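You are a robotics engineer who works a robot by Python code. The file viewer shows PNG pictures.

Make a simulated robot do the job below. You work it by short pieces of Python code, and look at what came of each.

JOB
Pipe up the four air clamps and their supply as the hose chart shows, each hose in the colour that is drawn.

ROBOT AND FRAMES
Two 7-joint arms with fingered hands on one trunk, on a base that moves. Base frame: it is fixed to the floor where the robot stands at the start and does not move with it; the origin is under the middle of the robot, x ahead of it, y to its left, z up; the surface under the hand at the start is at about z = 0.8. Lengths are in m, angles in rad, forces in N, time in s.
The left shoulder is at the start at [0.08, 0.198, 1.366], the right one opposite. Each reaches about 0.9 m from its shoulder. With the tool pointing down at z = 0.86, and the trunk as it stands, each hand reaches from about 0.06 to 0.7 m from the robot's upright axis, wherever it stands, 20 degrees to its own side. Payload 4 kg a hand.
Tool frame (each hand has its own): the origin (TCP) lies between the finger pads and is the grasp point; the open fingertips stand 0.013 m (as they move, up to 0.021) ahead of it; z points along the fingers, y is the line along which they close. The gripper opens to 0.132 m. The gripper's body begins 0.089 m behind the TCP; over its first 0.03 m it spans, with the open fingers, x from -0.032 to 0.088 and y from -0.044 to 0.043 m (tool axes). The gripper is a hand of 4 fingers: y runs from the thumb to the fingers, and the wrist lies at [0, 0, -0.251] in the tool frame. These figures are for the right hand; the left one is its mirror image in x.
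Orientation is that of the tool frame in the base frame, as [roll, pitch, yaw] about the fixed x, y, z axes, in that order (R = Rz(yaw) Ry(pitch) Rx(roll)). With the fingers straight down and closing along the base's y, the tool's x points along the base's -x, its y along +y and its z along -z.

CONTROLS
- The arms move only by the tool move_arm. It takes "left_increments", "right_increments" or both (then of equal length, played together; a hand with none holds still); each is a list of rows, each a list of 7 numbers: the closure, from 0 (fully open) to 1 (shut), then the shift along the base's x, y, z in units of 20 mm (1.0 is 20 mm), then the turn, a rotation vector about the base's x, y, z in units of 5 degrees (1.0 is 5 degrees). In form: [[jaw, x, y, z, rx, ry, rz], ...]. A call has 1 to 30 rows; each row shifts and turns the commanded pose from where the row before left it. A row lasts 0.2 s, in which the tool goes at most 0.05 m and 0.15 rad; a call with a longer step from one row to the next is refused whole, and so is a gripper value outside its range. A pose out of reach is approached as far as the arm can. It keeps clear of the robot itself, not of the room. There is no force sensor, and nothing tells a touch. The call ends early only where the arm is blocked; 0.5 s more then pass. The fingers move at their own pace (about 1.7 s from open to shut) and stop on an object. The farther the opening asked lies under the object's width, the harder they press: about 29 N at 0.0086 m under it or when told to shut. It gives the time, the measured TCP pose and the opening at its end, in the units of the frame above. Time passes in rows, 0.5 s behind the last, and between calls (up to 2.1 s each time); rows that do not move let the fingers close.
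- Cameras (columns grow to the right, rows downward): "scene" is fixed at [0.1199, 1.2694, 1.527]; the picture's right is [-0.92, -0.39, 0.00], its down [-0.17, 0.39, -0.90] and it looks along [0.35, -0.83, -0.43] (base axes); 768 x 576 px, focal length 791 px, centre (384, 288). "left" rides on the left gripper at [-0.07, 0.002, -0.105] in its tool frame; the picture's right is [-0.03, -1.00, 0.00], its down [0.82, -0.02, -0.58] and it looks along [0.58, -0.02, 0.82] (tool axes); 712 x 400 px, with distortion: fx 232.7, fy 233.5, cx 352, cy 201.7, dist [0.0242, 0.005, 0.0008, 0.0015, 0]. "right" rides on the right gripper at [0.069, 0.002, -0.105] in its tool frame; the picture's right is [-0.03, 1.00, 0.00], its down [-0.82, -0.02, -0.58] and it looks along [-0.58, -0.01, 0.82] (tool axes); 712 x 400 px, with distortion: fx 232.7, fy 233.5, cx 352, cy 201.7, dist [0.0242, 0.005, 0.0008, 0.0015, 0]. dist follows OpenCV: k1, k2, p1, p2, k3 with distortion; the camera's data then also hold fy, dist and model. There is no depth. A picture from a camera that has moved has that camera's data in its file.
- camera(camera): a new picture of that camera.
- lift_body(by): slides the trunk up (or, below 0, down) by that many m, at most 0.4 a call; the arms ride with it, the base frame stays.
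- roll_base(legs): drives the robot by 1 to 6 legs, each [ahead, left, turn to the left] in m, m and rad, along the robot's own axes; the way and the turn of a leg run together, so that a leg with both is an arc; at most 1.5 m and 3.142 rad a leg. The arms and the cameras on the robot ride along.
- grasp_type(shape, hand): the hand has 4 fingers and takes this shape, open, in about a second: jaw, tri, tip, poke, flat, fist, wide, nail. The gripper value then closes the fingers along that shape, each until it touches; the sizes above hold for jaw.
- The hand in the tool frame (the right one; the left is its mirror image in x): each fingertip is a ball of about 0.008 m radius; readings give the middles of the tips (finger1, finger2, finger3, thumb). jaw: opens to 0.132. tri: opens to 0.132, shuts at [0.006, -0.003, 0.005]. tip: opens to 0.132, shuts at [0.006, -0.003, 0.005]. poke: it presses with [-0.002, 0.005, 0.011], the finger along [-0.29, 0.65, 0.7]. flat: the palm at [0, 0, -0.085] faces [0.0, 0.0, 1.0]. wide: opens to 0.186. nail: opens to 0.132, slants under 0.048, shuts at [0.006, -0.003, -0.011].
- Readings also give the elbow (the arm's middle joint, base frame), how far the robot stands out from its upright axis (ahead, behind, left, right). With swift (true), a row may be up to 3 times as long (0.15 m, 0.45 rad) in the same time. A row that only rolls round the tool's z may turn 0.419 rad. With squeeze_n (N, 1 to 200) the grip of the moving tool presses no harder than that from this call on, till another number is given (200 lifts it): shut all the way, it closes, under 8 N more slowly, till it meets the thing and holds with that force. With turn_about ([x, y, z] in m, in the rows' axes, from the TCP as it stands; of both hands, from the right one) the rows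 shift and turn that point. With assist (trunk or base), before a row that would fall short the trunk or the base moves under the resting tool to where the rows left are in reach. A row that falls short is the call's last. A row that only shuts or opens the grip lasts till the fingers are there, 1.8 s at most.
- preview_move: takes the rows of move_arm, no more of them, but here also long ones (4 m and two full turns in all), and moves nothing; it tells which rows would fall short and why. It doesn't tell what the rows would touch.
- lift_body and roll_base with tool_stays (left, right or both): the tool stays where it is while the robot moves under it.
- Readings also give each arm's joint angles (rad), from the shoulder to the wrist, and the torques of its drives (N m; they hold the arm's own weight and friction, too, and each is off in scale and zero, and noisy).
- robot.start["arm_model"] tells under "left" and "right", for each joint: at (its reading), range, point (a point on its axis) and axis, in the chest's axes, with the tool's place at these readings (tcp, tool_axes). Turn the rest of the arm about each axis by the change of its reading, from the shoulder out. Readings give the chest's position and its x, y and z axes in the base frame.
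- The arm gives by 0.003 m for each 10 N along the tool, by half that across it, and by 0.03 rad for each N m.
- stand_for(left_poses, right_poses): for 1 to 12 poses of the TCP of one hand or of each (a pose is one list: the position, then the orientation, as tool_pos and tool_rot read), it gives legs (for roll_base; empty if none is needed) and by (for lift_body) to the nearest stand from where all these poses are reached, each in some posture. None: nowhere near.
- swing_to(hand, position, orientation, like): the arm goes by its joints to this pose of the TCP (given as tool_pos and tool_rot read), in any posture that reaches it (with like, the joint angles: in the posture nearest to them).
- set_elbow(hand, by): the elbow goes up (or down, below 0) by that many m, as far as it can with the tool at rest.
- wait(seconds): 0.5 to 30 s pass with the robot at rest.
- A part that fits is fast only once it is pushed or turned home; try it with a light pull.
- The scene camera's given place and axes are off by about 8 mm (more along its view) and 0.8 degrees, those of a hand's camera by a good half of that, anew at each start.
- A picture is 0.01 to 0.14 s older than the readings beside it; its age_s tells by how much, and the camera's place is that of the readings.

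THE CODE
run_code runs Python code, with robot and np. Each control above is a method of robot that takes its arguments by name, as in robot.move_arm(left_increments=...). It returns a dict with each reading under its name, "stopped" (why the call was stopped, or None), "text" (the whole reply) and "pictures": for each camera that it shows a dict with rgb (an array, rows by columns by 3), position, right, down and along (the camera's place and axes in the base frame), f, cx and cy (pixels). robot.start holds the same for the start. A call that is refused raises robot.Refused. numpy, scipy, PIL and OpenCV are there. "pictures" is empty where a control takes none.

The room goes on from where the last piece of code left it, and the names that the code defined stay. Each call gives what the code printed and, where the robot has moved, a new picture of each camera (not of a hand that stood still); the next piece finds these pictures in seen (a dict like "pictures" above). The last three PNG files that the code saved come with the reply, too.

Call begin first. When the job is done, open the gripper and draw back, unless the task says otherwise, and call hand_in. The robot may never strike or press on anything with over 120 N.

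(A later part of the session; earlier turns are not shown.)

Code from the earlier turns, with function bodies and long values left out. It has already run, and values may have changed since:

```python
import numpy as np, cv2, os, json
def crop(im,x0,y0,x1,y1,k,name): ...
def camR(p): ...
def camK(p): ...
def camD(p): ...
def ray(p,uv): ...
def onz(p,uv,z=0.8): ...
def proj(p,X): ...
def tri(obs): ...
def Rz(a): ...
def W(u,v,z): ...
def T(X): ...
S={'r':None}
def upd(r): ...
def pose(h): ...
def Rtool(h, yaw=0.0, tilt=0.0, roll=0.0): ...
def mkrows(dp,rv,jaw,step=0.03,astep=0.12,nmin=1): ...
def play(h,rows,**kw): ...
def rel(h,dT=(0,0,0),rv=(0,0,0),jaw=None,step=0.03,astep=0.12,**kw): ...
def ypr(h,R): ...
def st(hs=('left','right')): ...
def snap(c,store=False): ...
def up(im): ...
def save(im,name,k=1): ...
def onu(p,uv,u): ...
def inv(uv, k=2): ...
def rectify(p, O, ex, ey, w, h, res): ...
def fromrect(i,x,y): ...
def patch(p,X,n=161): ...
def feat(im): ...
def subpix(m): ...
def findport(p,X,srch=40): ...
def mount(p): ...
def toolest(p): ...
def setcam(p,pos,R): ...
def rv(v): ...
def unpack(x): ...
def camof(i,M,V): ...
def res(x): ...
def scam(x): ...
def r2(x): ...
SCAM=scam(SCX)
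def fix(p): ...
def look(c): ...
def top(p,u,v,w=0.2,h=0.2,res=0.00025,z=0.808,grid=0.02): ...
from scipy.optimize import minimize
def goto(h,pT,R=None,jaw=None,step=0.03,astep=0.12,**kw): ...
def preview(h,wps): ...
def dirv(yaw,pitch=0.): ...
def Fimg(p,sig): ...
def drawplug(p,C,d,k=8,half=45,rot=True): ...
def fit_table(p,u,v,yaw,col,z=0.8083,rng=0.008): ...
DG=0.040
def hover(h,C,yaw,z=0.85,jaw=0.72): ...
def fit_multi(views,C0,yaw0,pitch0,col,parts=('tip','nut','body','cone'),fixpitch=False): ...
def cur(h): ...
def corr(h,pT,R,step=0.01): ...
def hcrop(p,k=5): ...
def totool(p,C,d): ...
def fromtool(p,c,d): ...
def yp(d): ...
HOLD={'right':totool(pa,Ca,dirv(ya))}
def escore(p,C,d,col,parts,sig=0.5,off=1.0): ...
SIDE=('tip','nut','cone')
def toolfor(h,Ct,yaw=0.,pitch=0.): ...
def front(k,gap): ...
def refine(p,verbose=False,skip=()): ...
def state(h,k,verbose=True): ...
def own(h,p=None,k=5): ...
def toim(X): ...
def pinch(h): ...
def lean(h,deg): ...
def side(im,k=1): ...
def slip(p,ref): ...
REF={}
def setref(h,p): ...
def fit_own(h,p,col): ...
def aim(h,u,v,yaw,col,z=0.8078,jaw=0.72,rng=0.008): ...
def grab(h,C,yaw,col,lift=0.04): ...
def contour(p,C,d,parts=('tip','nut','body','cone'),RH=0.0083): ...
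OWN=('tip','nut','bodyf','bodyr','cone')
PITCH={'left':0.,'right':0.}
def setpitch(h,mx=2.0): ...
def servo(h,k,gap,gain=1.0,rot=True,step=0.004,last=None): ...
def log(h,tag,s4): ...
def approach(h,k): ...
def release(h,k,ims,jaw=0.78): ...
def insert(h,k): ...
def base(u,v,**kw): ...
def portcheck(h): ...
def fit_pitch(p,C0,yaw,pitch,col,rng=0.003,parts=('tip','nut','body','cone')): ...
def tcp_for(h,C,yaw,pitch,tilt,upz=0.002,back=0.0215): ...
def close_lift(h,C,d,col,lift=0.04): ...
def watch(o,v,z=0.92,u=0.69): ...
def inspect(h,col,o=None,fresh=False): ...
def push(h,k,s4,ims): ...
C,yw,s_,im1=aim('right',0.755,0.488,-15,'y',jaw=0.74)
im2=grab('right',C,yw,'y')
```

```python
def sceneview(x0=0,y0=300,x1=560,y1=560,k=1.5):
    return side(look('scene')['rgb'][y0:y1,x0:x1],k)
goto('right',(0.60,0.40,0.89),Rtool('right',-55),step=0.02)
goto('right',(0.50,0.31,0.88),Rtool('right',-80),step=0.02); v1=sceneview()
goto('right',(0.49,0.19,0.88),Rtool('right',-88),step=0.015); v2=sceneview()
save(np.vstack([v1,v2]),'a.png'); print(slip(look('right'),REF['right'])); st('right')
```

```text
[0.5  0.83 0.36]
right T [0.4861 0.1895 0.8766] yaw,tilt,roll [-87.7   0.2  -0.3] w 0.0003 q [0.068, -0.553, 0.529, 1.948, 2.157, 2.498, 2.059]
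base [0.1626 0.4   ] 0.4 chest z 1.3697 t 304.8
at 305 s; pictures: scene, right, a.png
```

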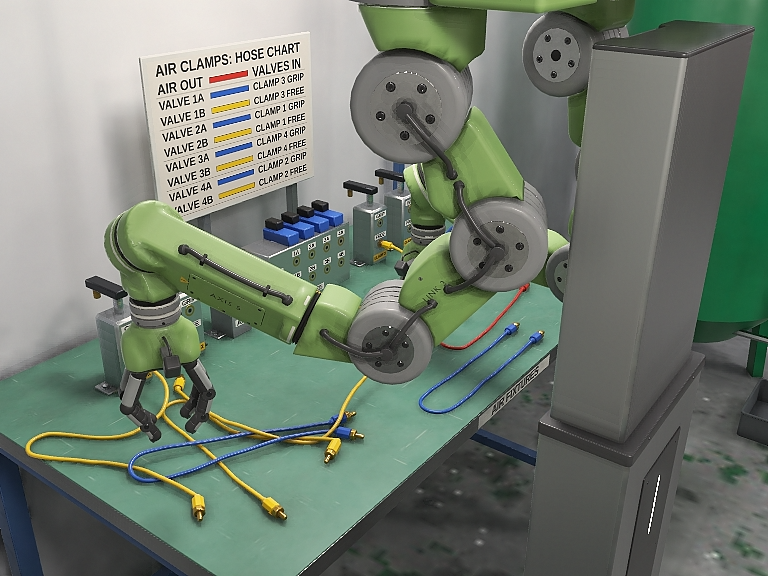

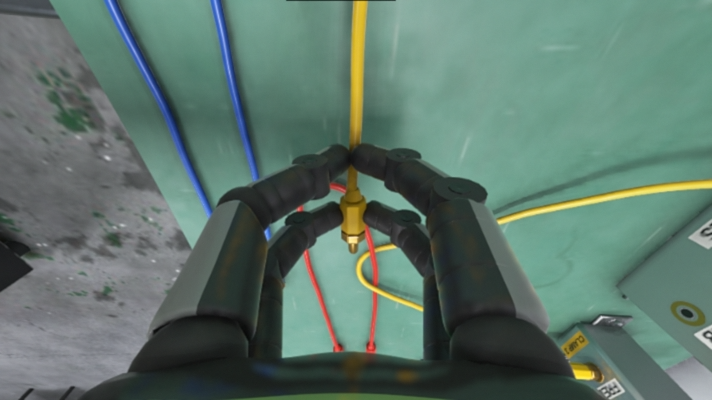

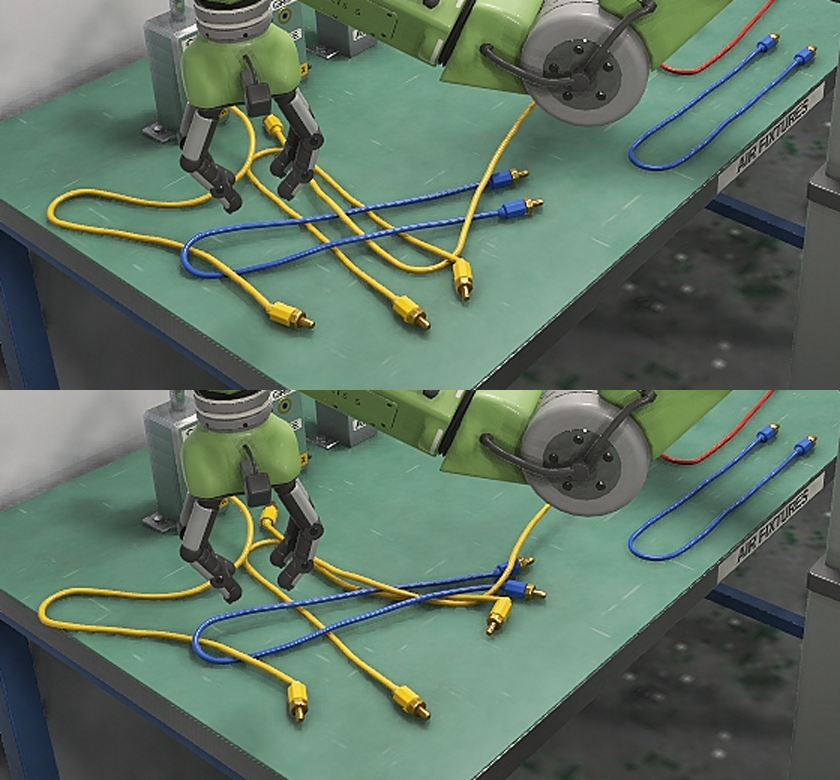

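```python
goto('left',(0.50,0.66,0.94),Rtool('left',-90),jaw=0.0)
goto('right',(0.49,0.08,0.89),Rtool('right',-88),step=0.012)
upd(robot.wait(seconds=0.5))
p=look('left'); save(top(p,0.55,0.5,0.6,0.5,0.0006,z=0.806,grid=0.05),'a.png'); print(slip(look('right'),REF['right'])); st('right')
```

```text
STOPPED: stopped in row 8 (left hand): the arm was blocked (arm near the robot's body); the commanded pose is now the measured one
SHORT left 0.0258 0.333 ["left joints allow a turn about the tool's z of: [0.0, -4.189]", "stopped in row 8 (left hand): the arm was blocked (arm near the robot's body); the commanded pose is now the measured one"]
[-1.17  0.64  0.42]
right T [0.4895 0.08   0.8914] yaw,tilt,roll [-88.1   0.4  -0.1] w 0.0003 q [0.478, -0.548, 0.719, 1.782, 2.114, 2.546, 1.618]
base [0.1626 0.4   ] 0.4 chest z 1.368 t 310.3
at 310 s; pictures: scene, right, left, a.png
```

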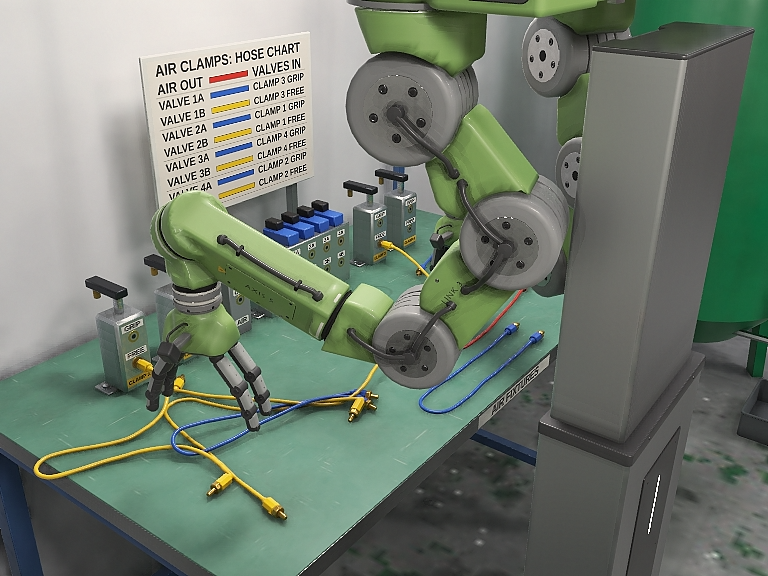

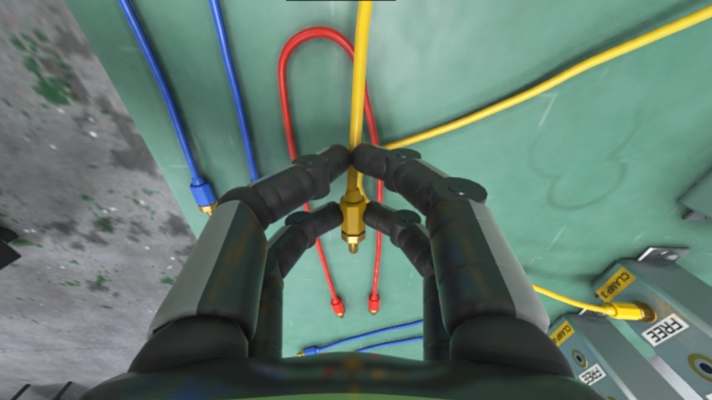

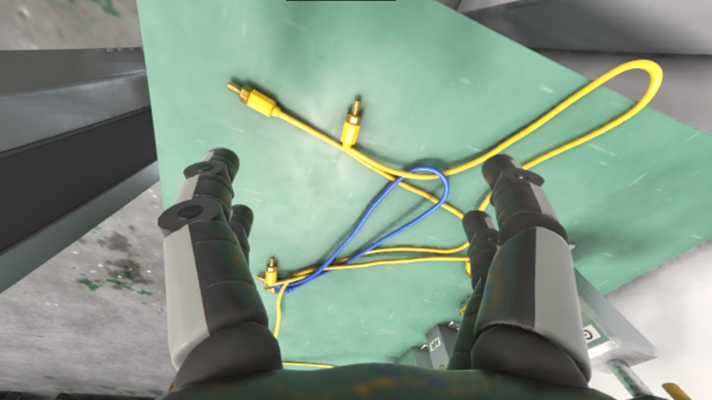

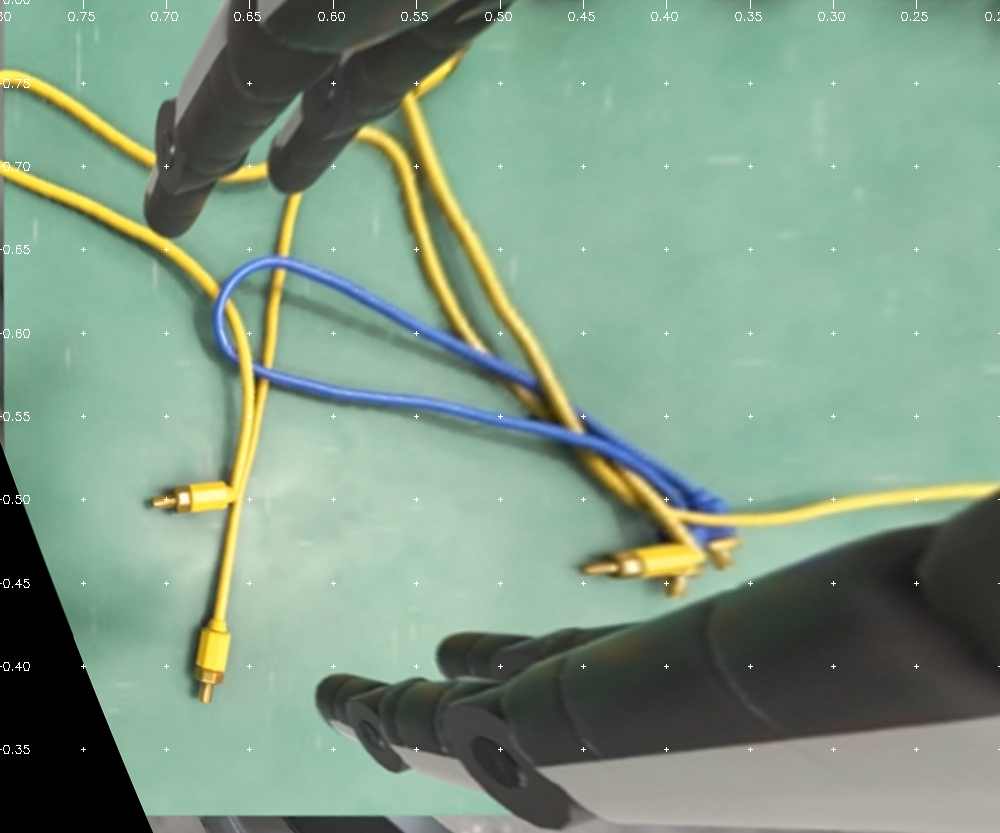

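```python
base(-0.02,0.40,tool_stays='right')
goto('left',(0.40,0.78,0.96),Rtool('left',-30))
wps=[((0.48,0.16,1.0),Rtool('right',-70,25)),((0.47,0.26,1.09),Rtool('right',-35,55)),((0.47,0.32,1.15),Rtool('right',0,75)),((0.47,0.32,1.55),Rtool('right',0,90))]
preview('right',wps)
for pT,R in wps[:3]:
    if not goto('right',pT,R,step=0.015,astep=0.08): break
st()
```

```text
base [-0.0171  0.4008] 0.7
9 every row is in reach
right fingertips at the last pose, as now bent (base frame): [[0.543, 0.195, 1.532], [0.544, 0.201, 1.568], [0.537, 0.177, 1.568], [0.54, 0.181, 1.532]]
left T [0.4006 0.7796 0.9597] yaw,tilt,roll [-30.3  -0.1  -0. ] w 0.1314 q [0.475, -0.298, 1.077, 1.222, 2.019, 2.67, -0.564]
right T [0.4706 0.321  1.1474] yaw,tilt,roll [-0.1 75.1  0.2] w 0.0004 q [-0.611, -0.607, 0.552, 2.248, 2.093, 1.246, 1.806]
base [-0.017   0.4008] 0.7 chest z 1.3711 t 324.7
at 325 s; pictures: scene, right, left
```

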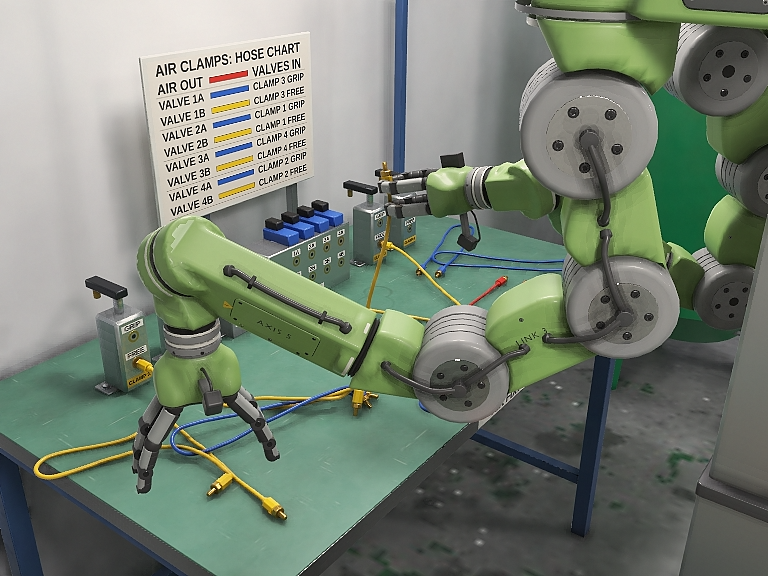

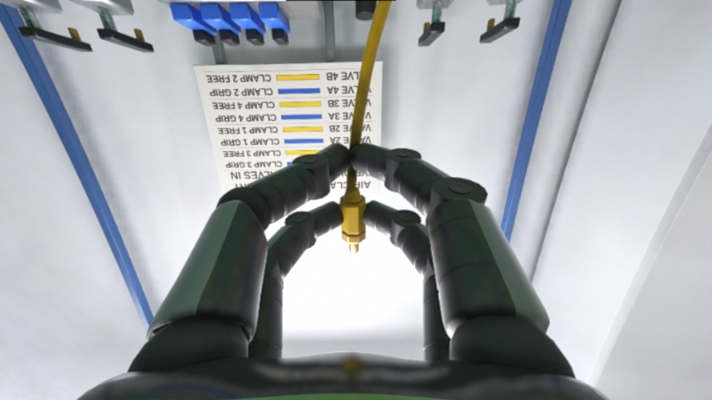

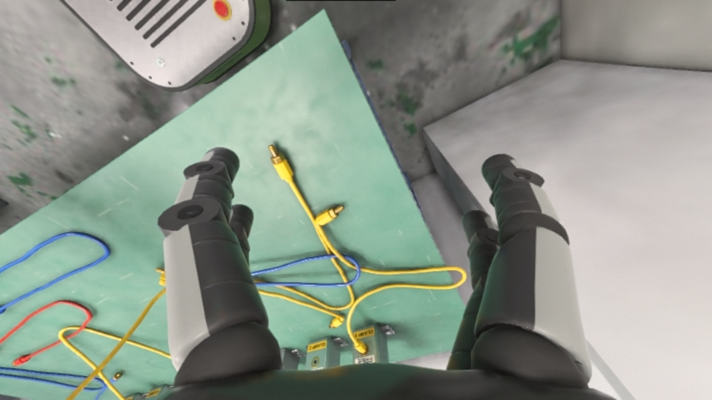

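```python
p=look('right'); save(up(side(p['rgb'][55:200,185:395],4)),'b.png')
goto('left',(0.46,0.66,0.93),Rtool('left',-85,20))
def lview(c='left',k=2): return up(side(look(c)['rgb'][130:370,230:480],k))
vs=[lview()]
goto('right',(0.47,0.34,1.23),Rtool('right',0,85),step=0.012); vs.append(lview())
goto('right',(0.47,0.34,1.31),Rtool('right',0,90),step=0.012); vs.append(lview())
save(np.hstack(vs),'a.png')
```

```text
at 331 s; pictures: scene, right, left, b.png, a.png
```

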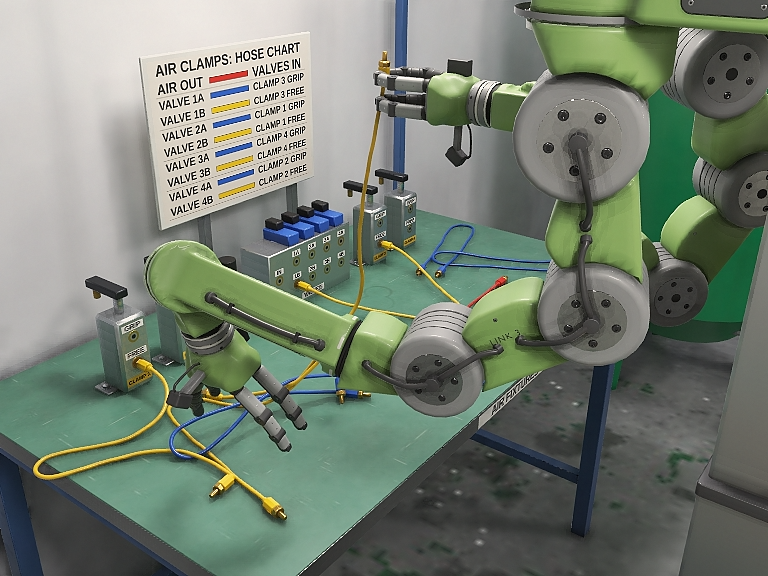

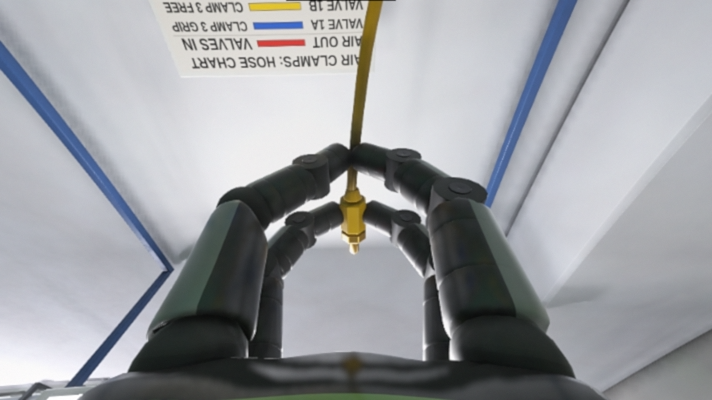

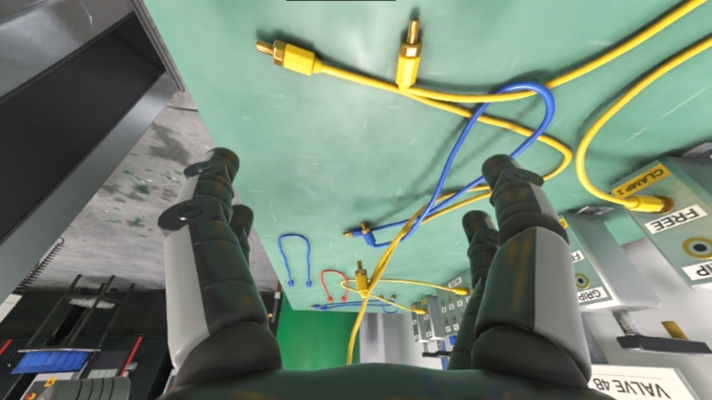

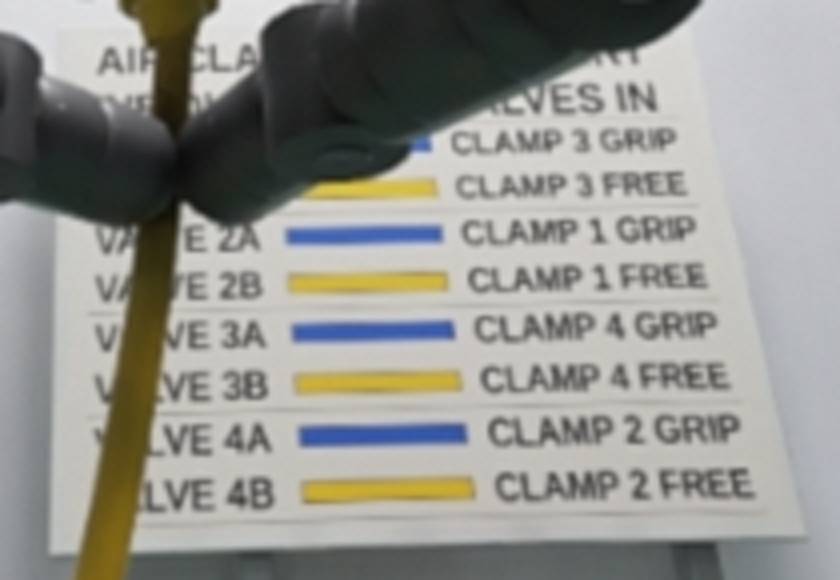

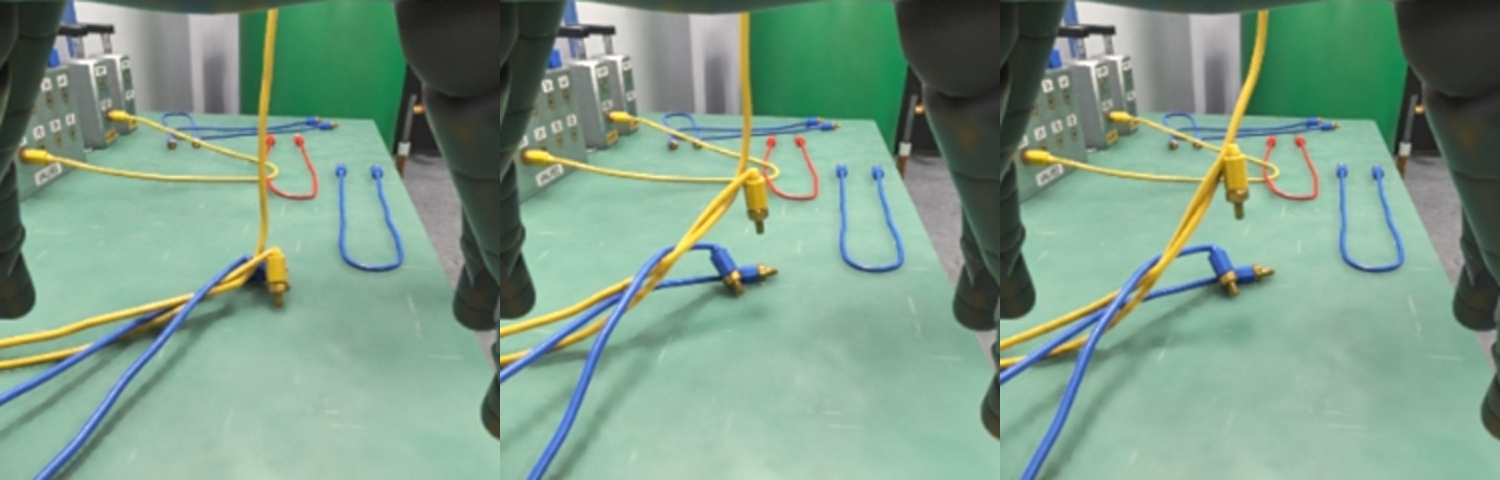

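```python
vs=[]
for z in (1.38,1.45,1.52):
    if not goto('right',(0.47,0.35,z),Rtool('right',0,90),step=0.01): break
    vs.append(lview())
save(np.hstack(vs),'a.png')
```

```text
at 338 s; pictures: scene, right, a.png
```

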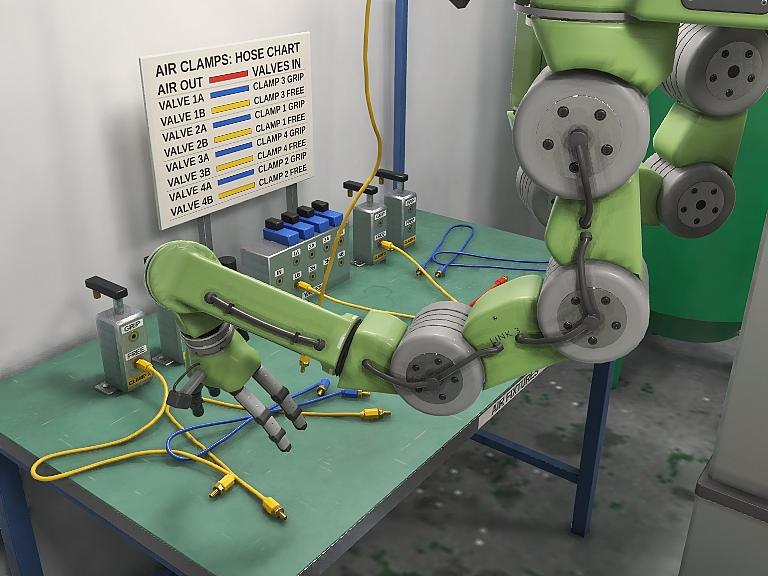

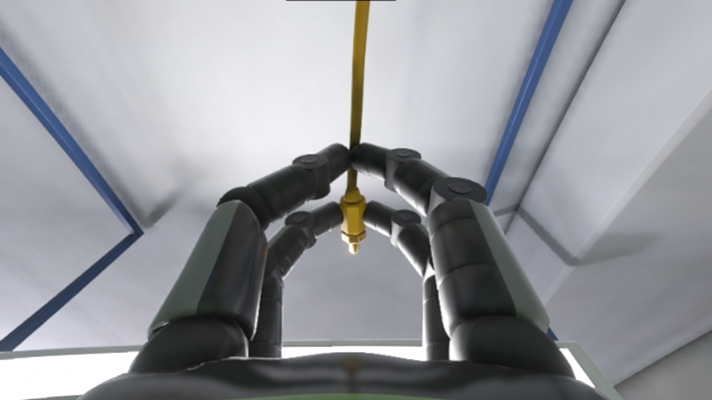

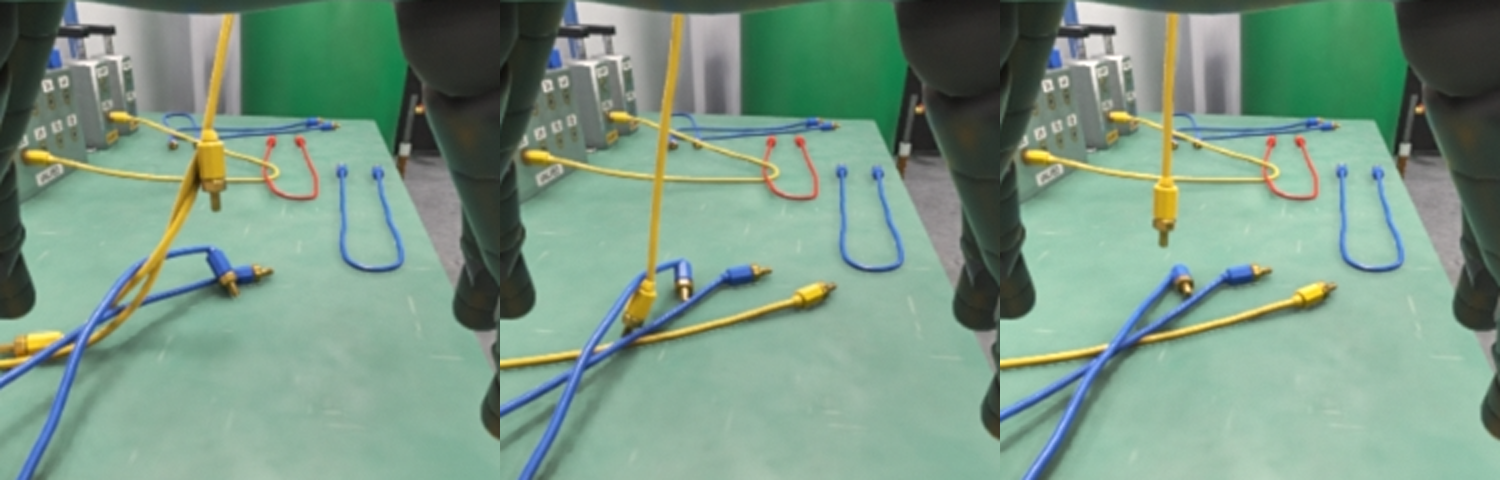

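```python
goto('left',(0.40,0.78,0.96),Rtool('left',-30))
goto('right',(0.52,0.28,1.54),Rtool('right',0,90),step=0.01)
base(0.03,0.22,tool_stays='right')
wps=[((0.61,0.25,1.53),Rtool('right',0,90)),((0.60,0.22,1.45),Rtool('right',0,90)),((0.56,0.10,1.32),Rtool('right',0,85)),((0.55,-0.02,1.17),Rtool('right',-10,60)),((0.57,-0.12,1.02),Rtool('right',-20,30)),((0.63,-0.19,0.93),Rtool('right',-10,0))]
preview('right',wps)
for i,(pT,R) in enumerate(wps):
    if not goto('right',pT,R,step=0.012,astep=0.08): break
    if i==0: upd(robot.wait(seconds=2.0))
st()
```

```text
base [0.0253 0.218 ] 0.8
10 every row is in reach
right fingertips at the last pose, as now bent (base frame): [[0.547, -0.331, 0.925], [0.582, -0.34, 0.925], [0.572, -0.363, 0.926], [0.541, -0.344, 0.924]]
left T [0.4463 0.5975 0.9616] yaw,tilt,roll [-30.3  -0.1   0. ] w 0.1314 q [0.48, -0.339, 1.145, 1.192, 2.028, 2.66, -0.562]
right T [ 0.631  -0.1915  0.9285] yaw,tilt,roll [-10.3   0.1  -0.3] w 0.0008 q [0.4, 0.557, 0.482, 0.686, 2.4, 2.133, 0.625]
base [0.0253 0.218 ] 0.8 chest z 1.3694 t 371.0
at 371 s; pictures: scene, right, left
```

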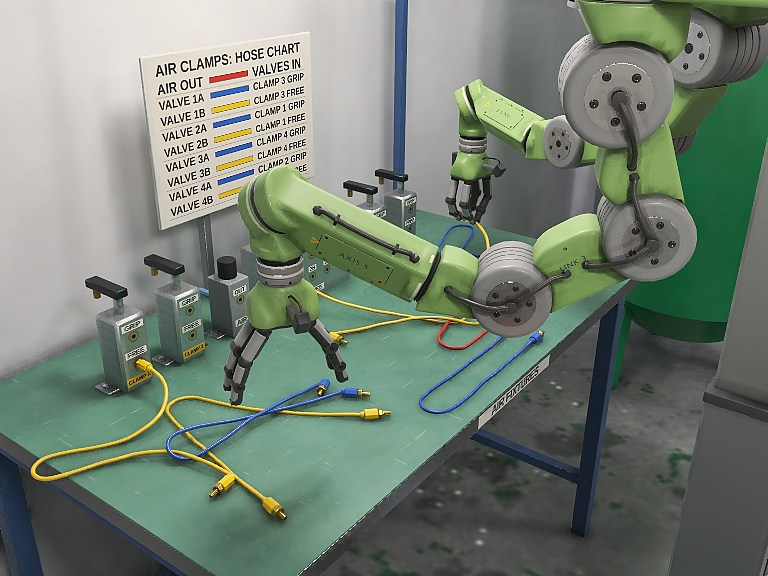

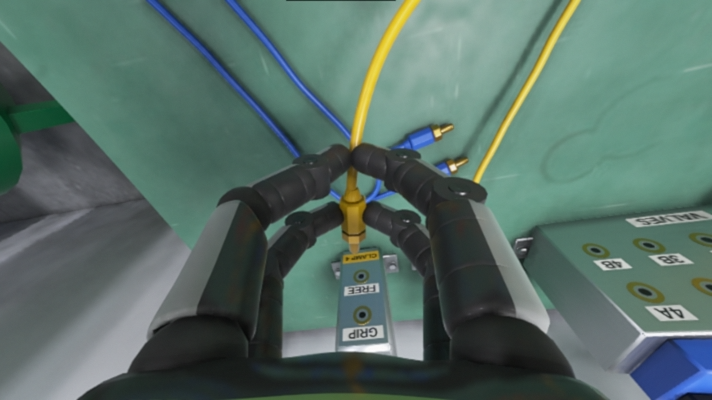

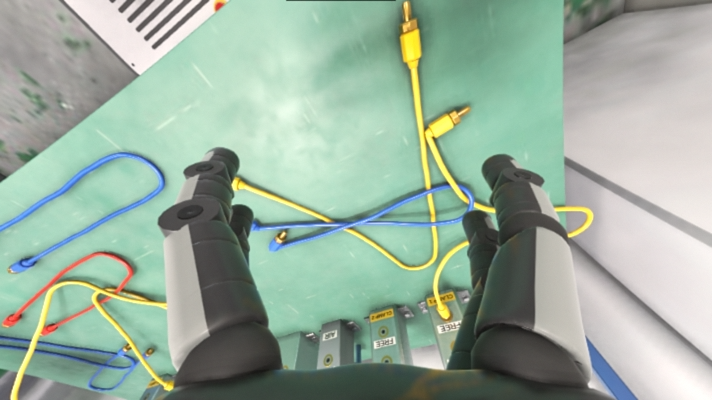

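```python
base(0.167,0.05,tool_stays='right')
goto('right',(0.67,-0.16,0.92),Rtool('right',0))
watch('left',-0.16,0.925)
save(inspect('right','y'),'a.png'); st(); print(S['r']['right_fingertips'])
```

```text
base [0.1662 0.0442] 1.0
inspect: tip change mm [1.9 1.1 0.9] yaw,pitch [-1.6  1. ] -> 0.3 2.2 score 0.47 slip [-0.83  0.4   0.61]
hold (array([-0.039 ,  0.0011,  0.0042]), array([-0.9991,  0.0065, -0.042 ]))
left T [ 0.6905 -0.0184  0.925 ] yaw,tilt,roll [-90.1  15.4  -0.2] w 0.0918 q [-0.429, 0.264, 0.494, 1.127, 2.611, 2.208, -0.302]
right T [ 0.6713 -0.1591  0.9201] yaw,tilt,roll [-0.1 -0.2  0. ] w 0.0008 q [0.037, -0.124, 0.892, 1.145, 2.183, 2.466, 0.59]
base [0.1662 0.0444] 1.0 chest z 1.3676 t 382.9
[[0.0177, 0.0074, 0.0052], [-0.0183, 0.0126, 0.0049], [-0.0181, -0.0124, 0.0046], [0.0176, -0.0068, 0.0058]]
at 383 s; pictures: scene, right, left, a.png
```

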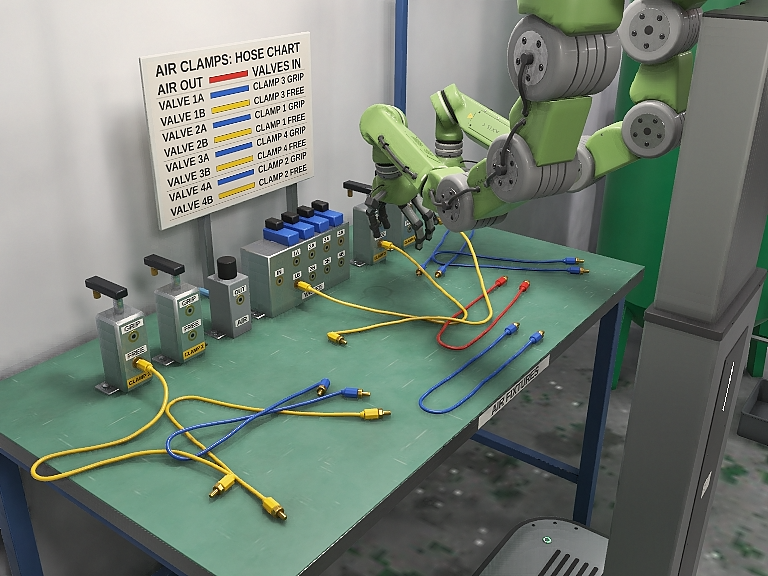

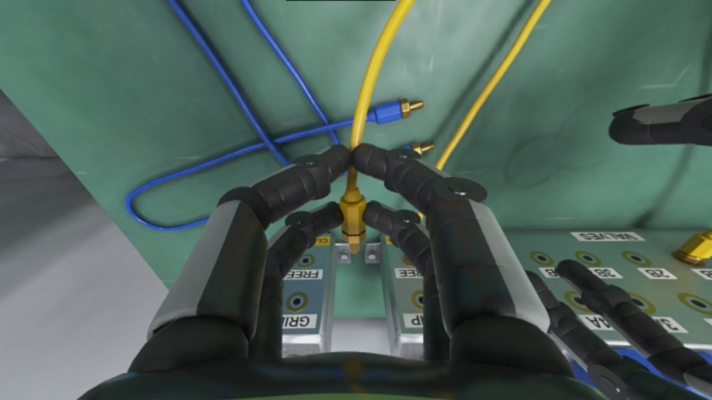

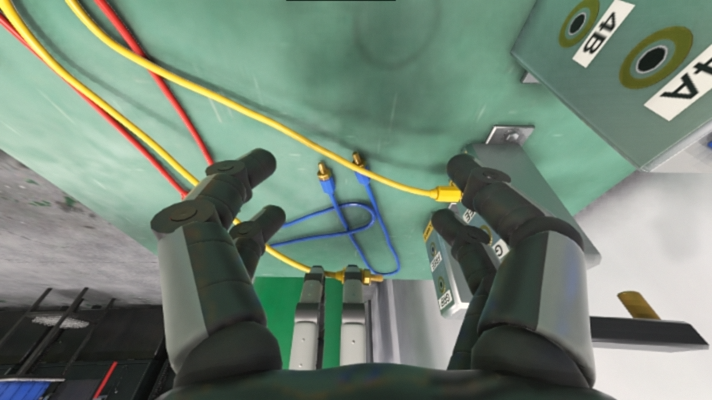

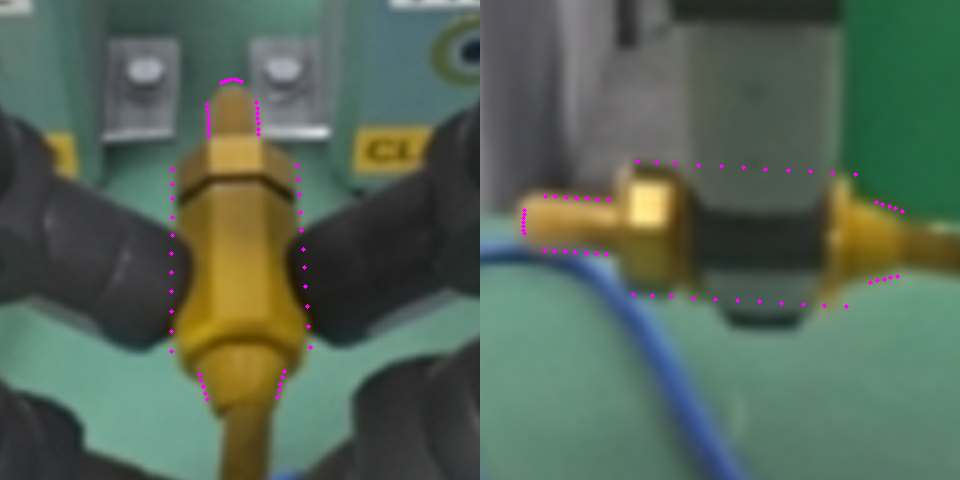

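```python
PMX=[2.0]
def setpitch(h):
    c,d=HOLD[h]; PITCH[h]=float(np.clip(-np.degrees(np.arcsin(d[2]))+0.5,0,PMX[0]))
PMX[0]=3.0
print(insert('right','C4F'))
```

```text
20     tip [-19.5  -2.5  -0. ] yp [-0.3  3.1] slip [-0.13  0.12  0.89] tq 12.77 -0.12
0.012  tip [-12.5  -0.4  -0.8] yp [-0.3  3. ] slip [-0.19  0.12  0.88] tq 13.23 -0.06
0.006  tip [-6.  -0.6  1.4] yp [-0.3  3.1] slip [-0.24  0.13  0.88] tq 13.47 -0.06
0.0025 tip [-1.9  0.2  0.4] yp [-0.3  3. ] slip [-0.21  0.08  0.86] tq 13.6 -0.13
c2.1   tip [ 1.9 -0.5 -0.2] yp [-0.3  3.1] slip [-0.23  0.14  0.87] tq 14.59 -0.14
c6.1   tip [ 4.   0.4 -0. ] yp [-0.4  3.1] slip [-0.17 -0.24  0.86] tq 15.36 -0.29
c10.1  tip [ 7.5  0.1 -0.5] yp [-0.4  3. ] slip [-0.57 -0.75  0.83] tq 16.58 -1.0
c13.1  tip [ 7.9  0.  -0.3] yp [-0.5  2.8] slip [-0.51 -0.88  0.81] tq 19.31 -1.94
c16.1  tip [ 8.3  0.2 -0.7] yp [-0.5  2.8] slip [-0.75 -1.31  0.82] tq 21.43 -2.56
c18.1  tip [ 8.5  0.2 -1.1] yp [-0.5  2.7] slip [-0.61 -1.57  0.83] tq 23.09 -3.22
c20.1  tip [10.9  0.2  0.1] yp [-0.5  2.6] slip [-0.71 -1.45  0.79] tq 24.02 -3.45
c22.1  tip [14.9 -0.   0.9] yp [-0.5  2.5] slip [-0.81 -0.73  0.78] tq 22.62 -3.13
c24.1  tip [15.  -0.2  1. ] yp [-0.5  2.5] slip [-0.74 -0.94  0.78] tq 24.39 -3.54
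pull   tip [13.7  0.2  2.1] yp [-0.2  3.3] slip [-0.41  0.93  0.82] tq 10.54 1.37
depth 14.2 OK
True
at 403 s; pictures: scene, right, a.png
```

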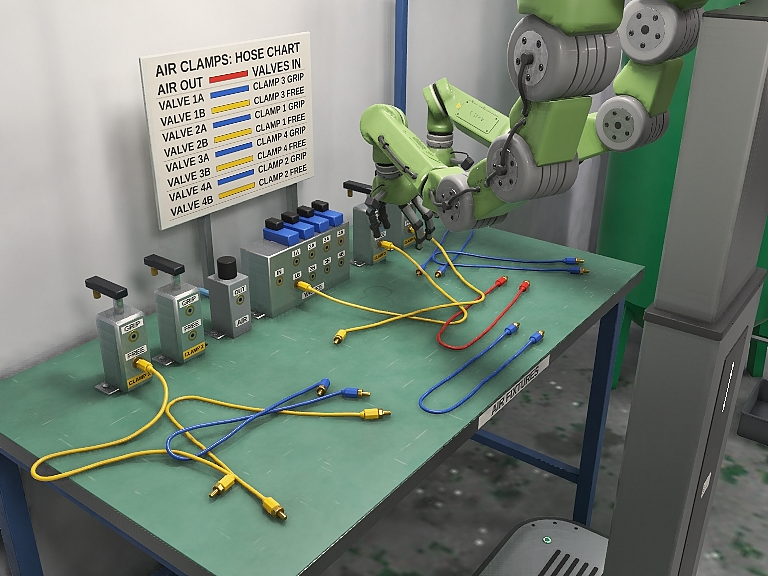

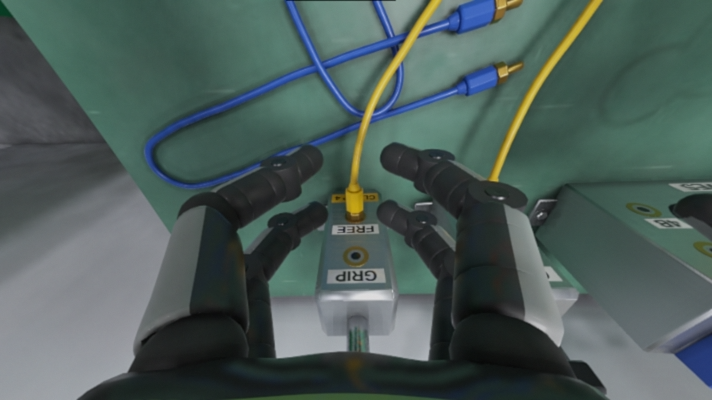

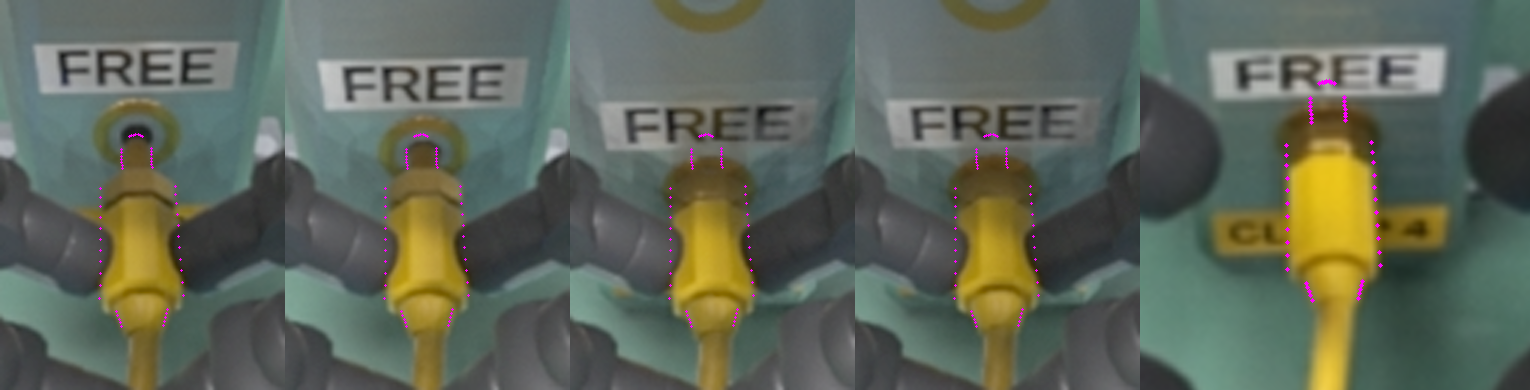

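```python
goto('right',(0.60,-0.2,0.95),Rtool('right',0))
goto('left',(0.62,0.12,0.94),Rtool('left',-30),jaw=0.72)
base(0.167,0.15)
X=T(onz(SCAM,(340,337),0.808)); print(X)
goto('left',(X[0],X[1]-0.04,0.89),Rtool('left',70)); upd(robot.wait(seconds=0.5))
save(top(look('left'),X[0],X[1],0.2,0.16,0.0004,grid=0.02),'a.png'); st()
```

```text
base [0.1664 0.152 ] 0.8
[0.6406 0.2504 0.808 ]
left T [0.6424 0.2093 0.8911] yaw,tilt,roll [69.9  0.3  0.3] w 0.0362 q [-0.36, 0.143, 0.26, 1.534, 2.136, 2.519, 2.136]
right T [ 0.6053 -0.0956  0.9501] yaw,tilt,roll [0.2 0.1 0. ] w 0.0296 q [0.157, -0.429, 1.105, 1.311, 2.061, 2.62, 0.34]
base [0.1664 0.1516] 0.8 chest z 1.375 t 412.7
at 413 s; pictures: scene, right, left, a.png
```

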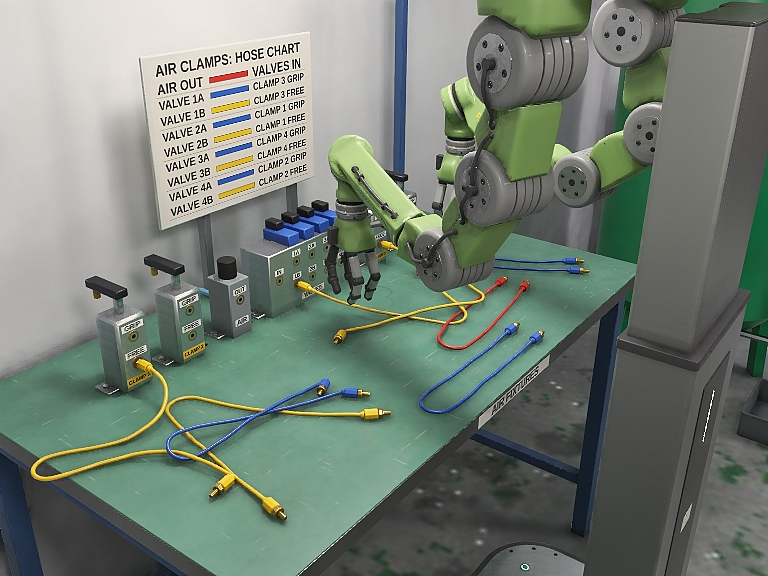

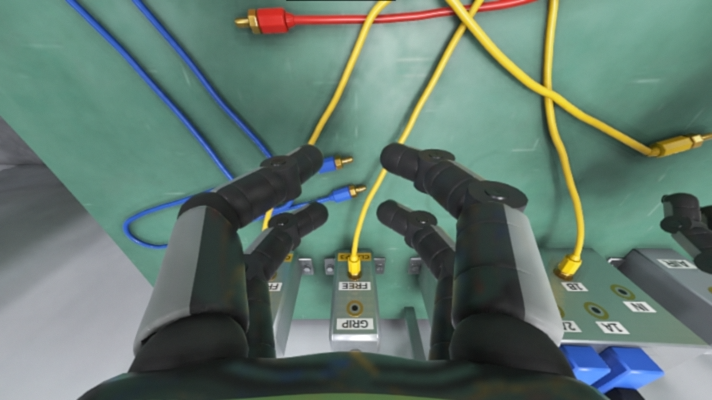

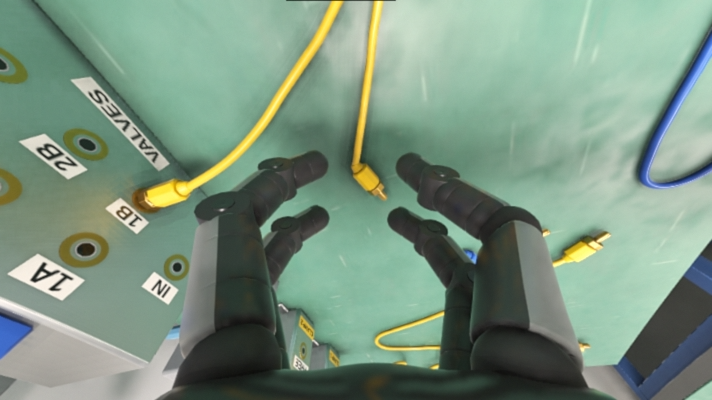

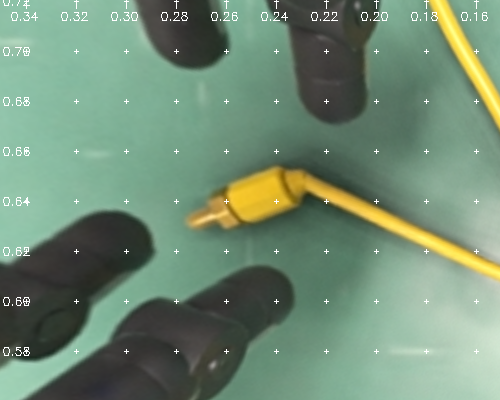

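```python
C,yw,s_,im1=aim('left',0.635,0.263,109,'y',jaw=0.56)
assert s_>0.3
im2=grab('left',C,yw,'y')
save(np.hstack([im1,im2[20:500]]),'a.png'); st('left')
```

```text
fit [0.6362 0.2612 0.8078] 110.9 0.53
fit [0.6349 0.2615 0.8078] 110.6 0.52
grasp at [0.6499 0.2263 0.8248] want [0.6488 0.2245]
hold (array([ 0.024 , -0.0009,  0.0052]), array([ 0.9945,  0.1021, -0.0219])) 0.21 [[-0.0184, 0.0072, 0.0052], [0.0178, 0.0086, 0.0062], [0.0174, -0.0092, 0.0065], [-0.0192, -0.003, 0.0039]]
left T [0.6494 0.2255 0.8661] yaw,tilt,roll [110.6   0.2  -0.1] w 0.0 q [-0.316, 0.201, 0.126, 1.566, 2.211, 2.424, 2.88]
base [0.1664 0.1516] 0.8 chest z 1.3688 t 422.4
at 422 s; pictures: scene, left, a.png
```

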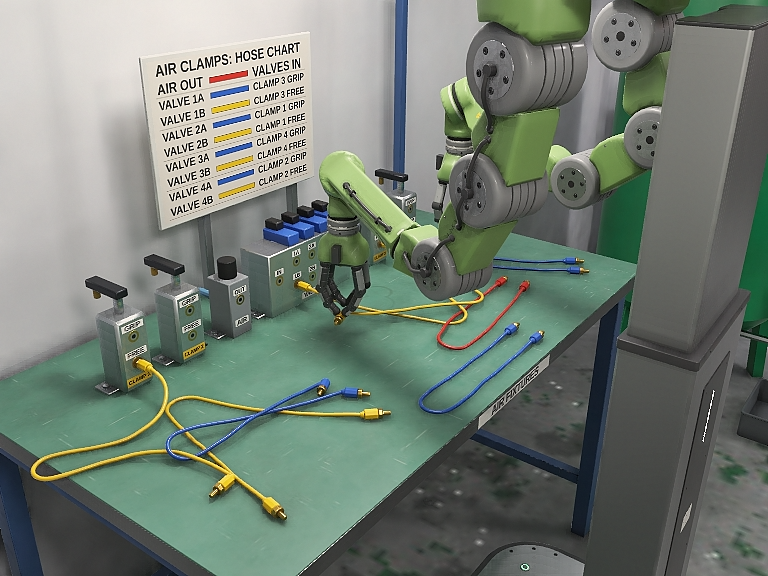

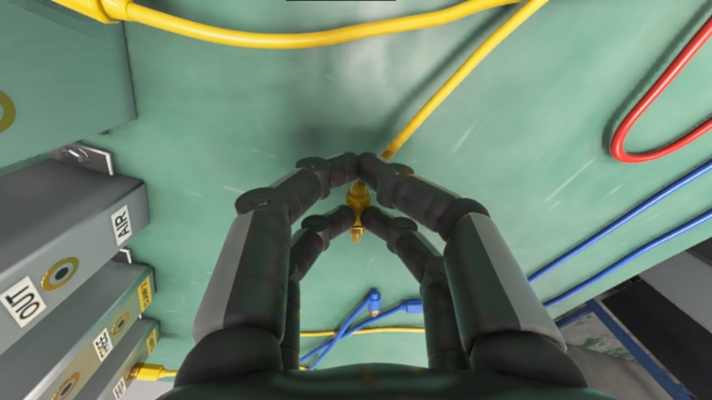

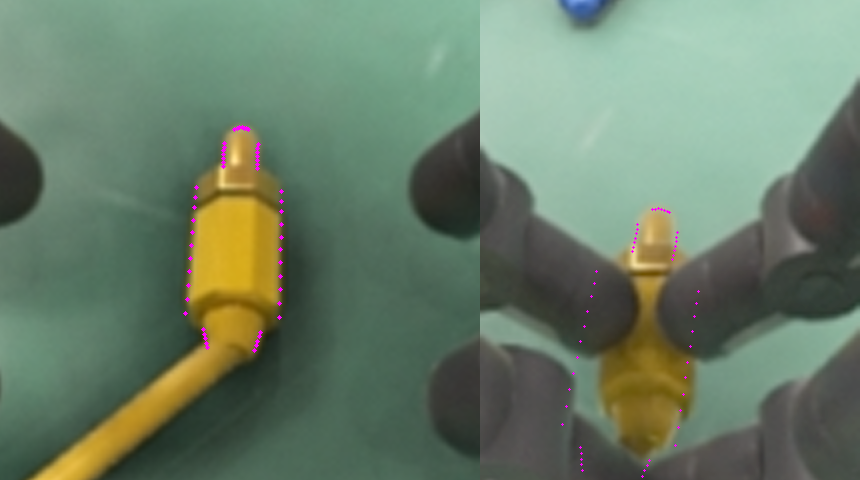

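```python
def grab(h,C,yaw,col,lift=0.04):
    G=C-(DG+0.0005)*dirv(yaw); dz=C[2]-0.8078; R=Rtool(h,yaw)
    corr(h,(G[0],G[1],0.822+dz),R); q,Rc,p=corr(h,(G[0],G[1],0.814+dz),R,0.004)
    if q[2]>0.8156+dz: rel(h,(0,0,-0.002)); q,Rc,p=cur(h)
    print('grasp at',q,'want',G[:2])
    if q[2]>0.8166+dz or np.hypot(*(q-G)[:2])>0.0035:
        print('NOT DOWN',S['r']['text'][:200],S['r'][h+'_joint angles'],S['r'][h+'_joint torques']); save(own(h,p,4),'b.png'); raise RuntimeError('not down')
    return close_lift(h,C,dirv(yaw),col,lift)
goto('left',(0.64,0.225,0.85),Rtool('left',66),step=0.01,astep=0.06)
goto('left',(0.64,0.23,0.829),Rtool('left',66),step=0.005)
rel('left',jaw=0.68); upd(robot.wait(seconds=0.5)); rel('left',(0,0,0.035),step=0.01)
save(top(look('left'),0.65,0.25,0.2,0.16,0.0004,grid=0.02),'a.png'); st('left')
```

```text
left T [0.6419 0.2311 0.8649] yaw,tilt,roll [66.2  0.3 -0.1] w 0.0426 q [-0.311, 0.133, 0.206, 1.557, 2.21, 2.423, 2.094]
base [0.1664 0.1516] 0.8 chest z 1.3688 t 429.8
at 430 s; pictures: scene, left, a.png
```

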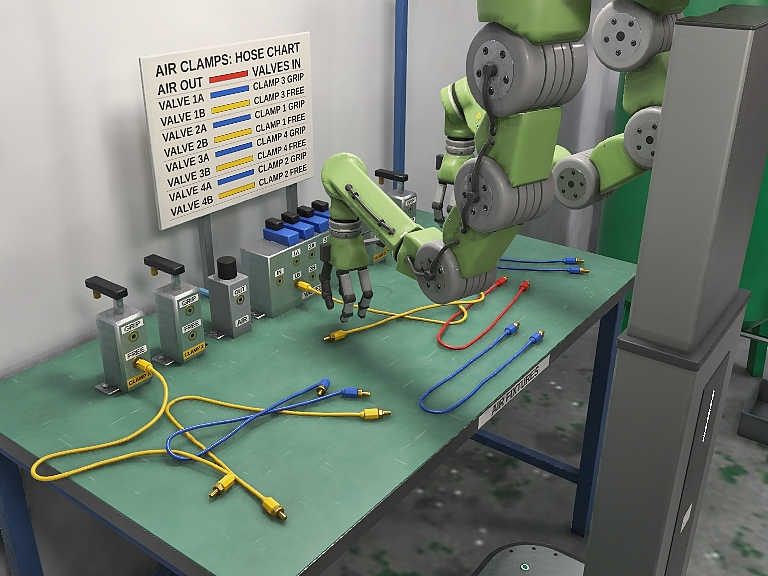

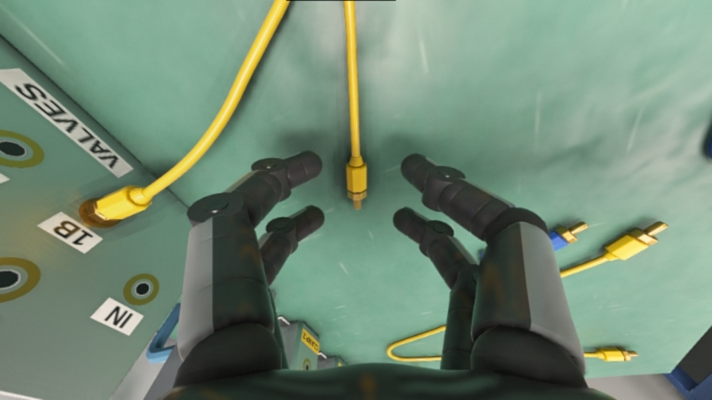

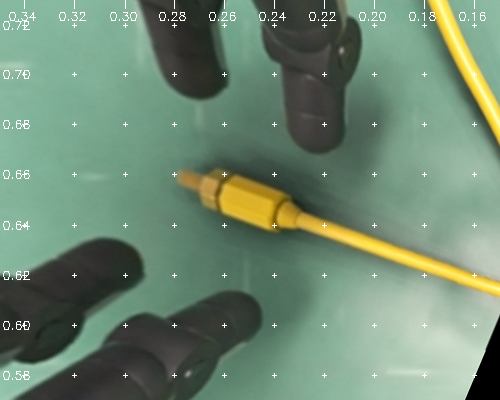

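```python
C,yw,s_,im1=aim('left',0.655,0.267,68,'y')
assert s_>0.3
im2=grab('left',C,yw,'y')
goto('right',(0.60,-0.14,0.95),Rtool('right',20))
goto('left',(0.66,0.17,0.91),Rtool('left',30))
goto('left',(0.66,0.115,0.905),Rtool('left',0))
watch('right',0.115,0.92,0.68)
save(np.hstack([im2[20:500],inspect('left','y')]),'a.png'); print(S['r']['left_fingertips'])
```

```text
fit [0.6539 0.2649 0.8078] 69.6 0.52
fit [0.6539 0.2658 0.8078] 69.8 0.51
grasp at [0.6396 0.227  0.8152] want [0.6399 0.2278]
hold (array([ 0.0401, -0.0035,  0.0048]), array([ 0.9994, -0.0249, -0.022 ])) 0.4 [[-0.018, 0.0103, 0.0064], [0.018, 0.0109, 0.0037], [0.0177, -0.0136, 0.0051], [-0.019, -0.0081, 0.0066]]
inspect: tip change mm [-1.2 -0.2  1.1] yaw,pitch [1.6 1.3] -> 1.4 3.7 score 0.39 slip [0.19 0.11 0.9 ]
hold (array([ 0.039 , -0.0034,  0.0043]), array([ 0.9977, -0.0226, -0.0639]))
[[-0.018, 0.0103, 0.0064], [0.018, 0.0109, 0.0037], [0.0177, -0.0136, 0.0051], [-0.0191, -0.0075, 0.0056]]
at 448 s; pictures: scene, right, left, a.png
```

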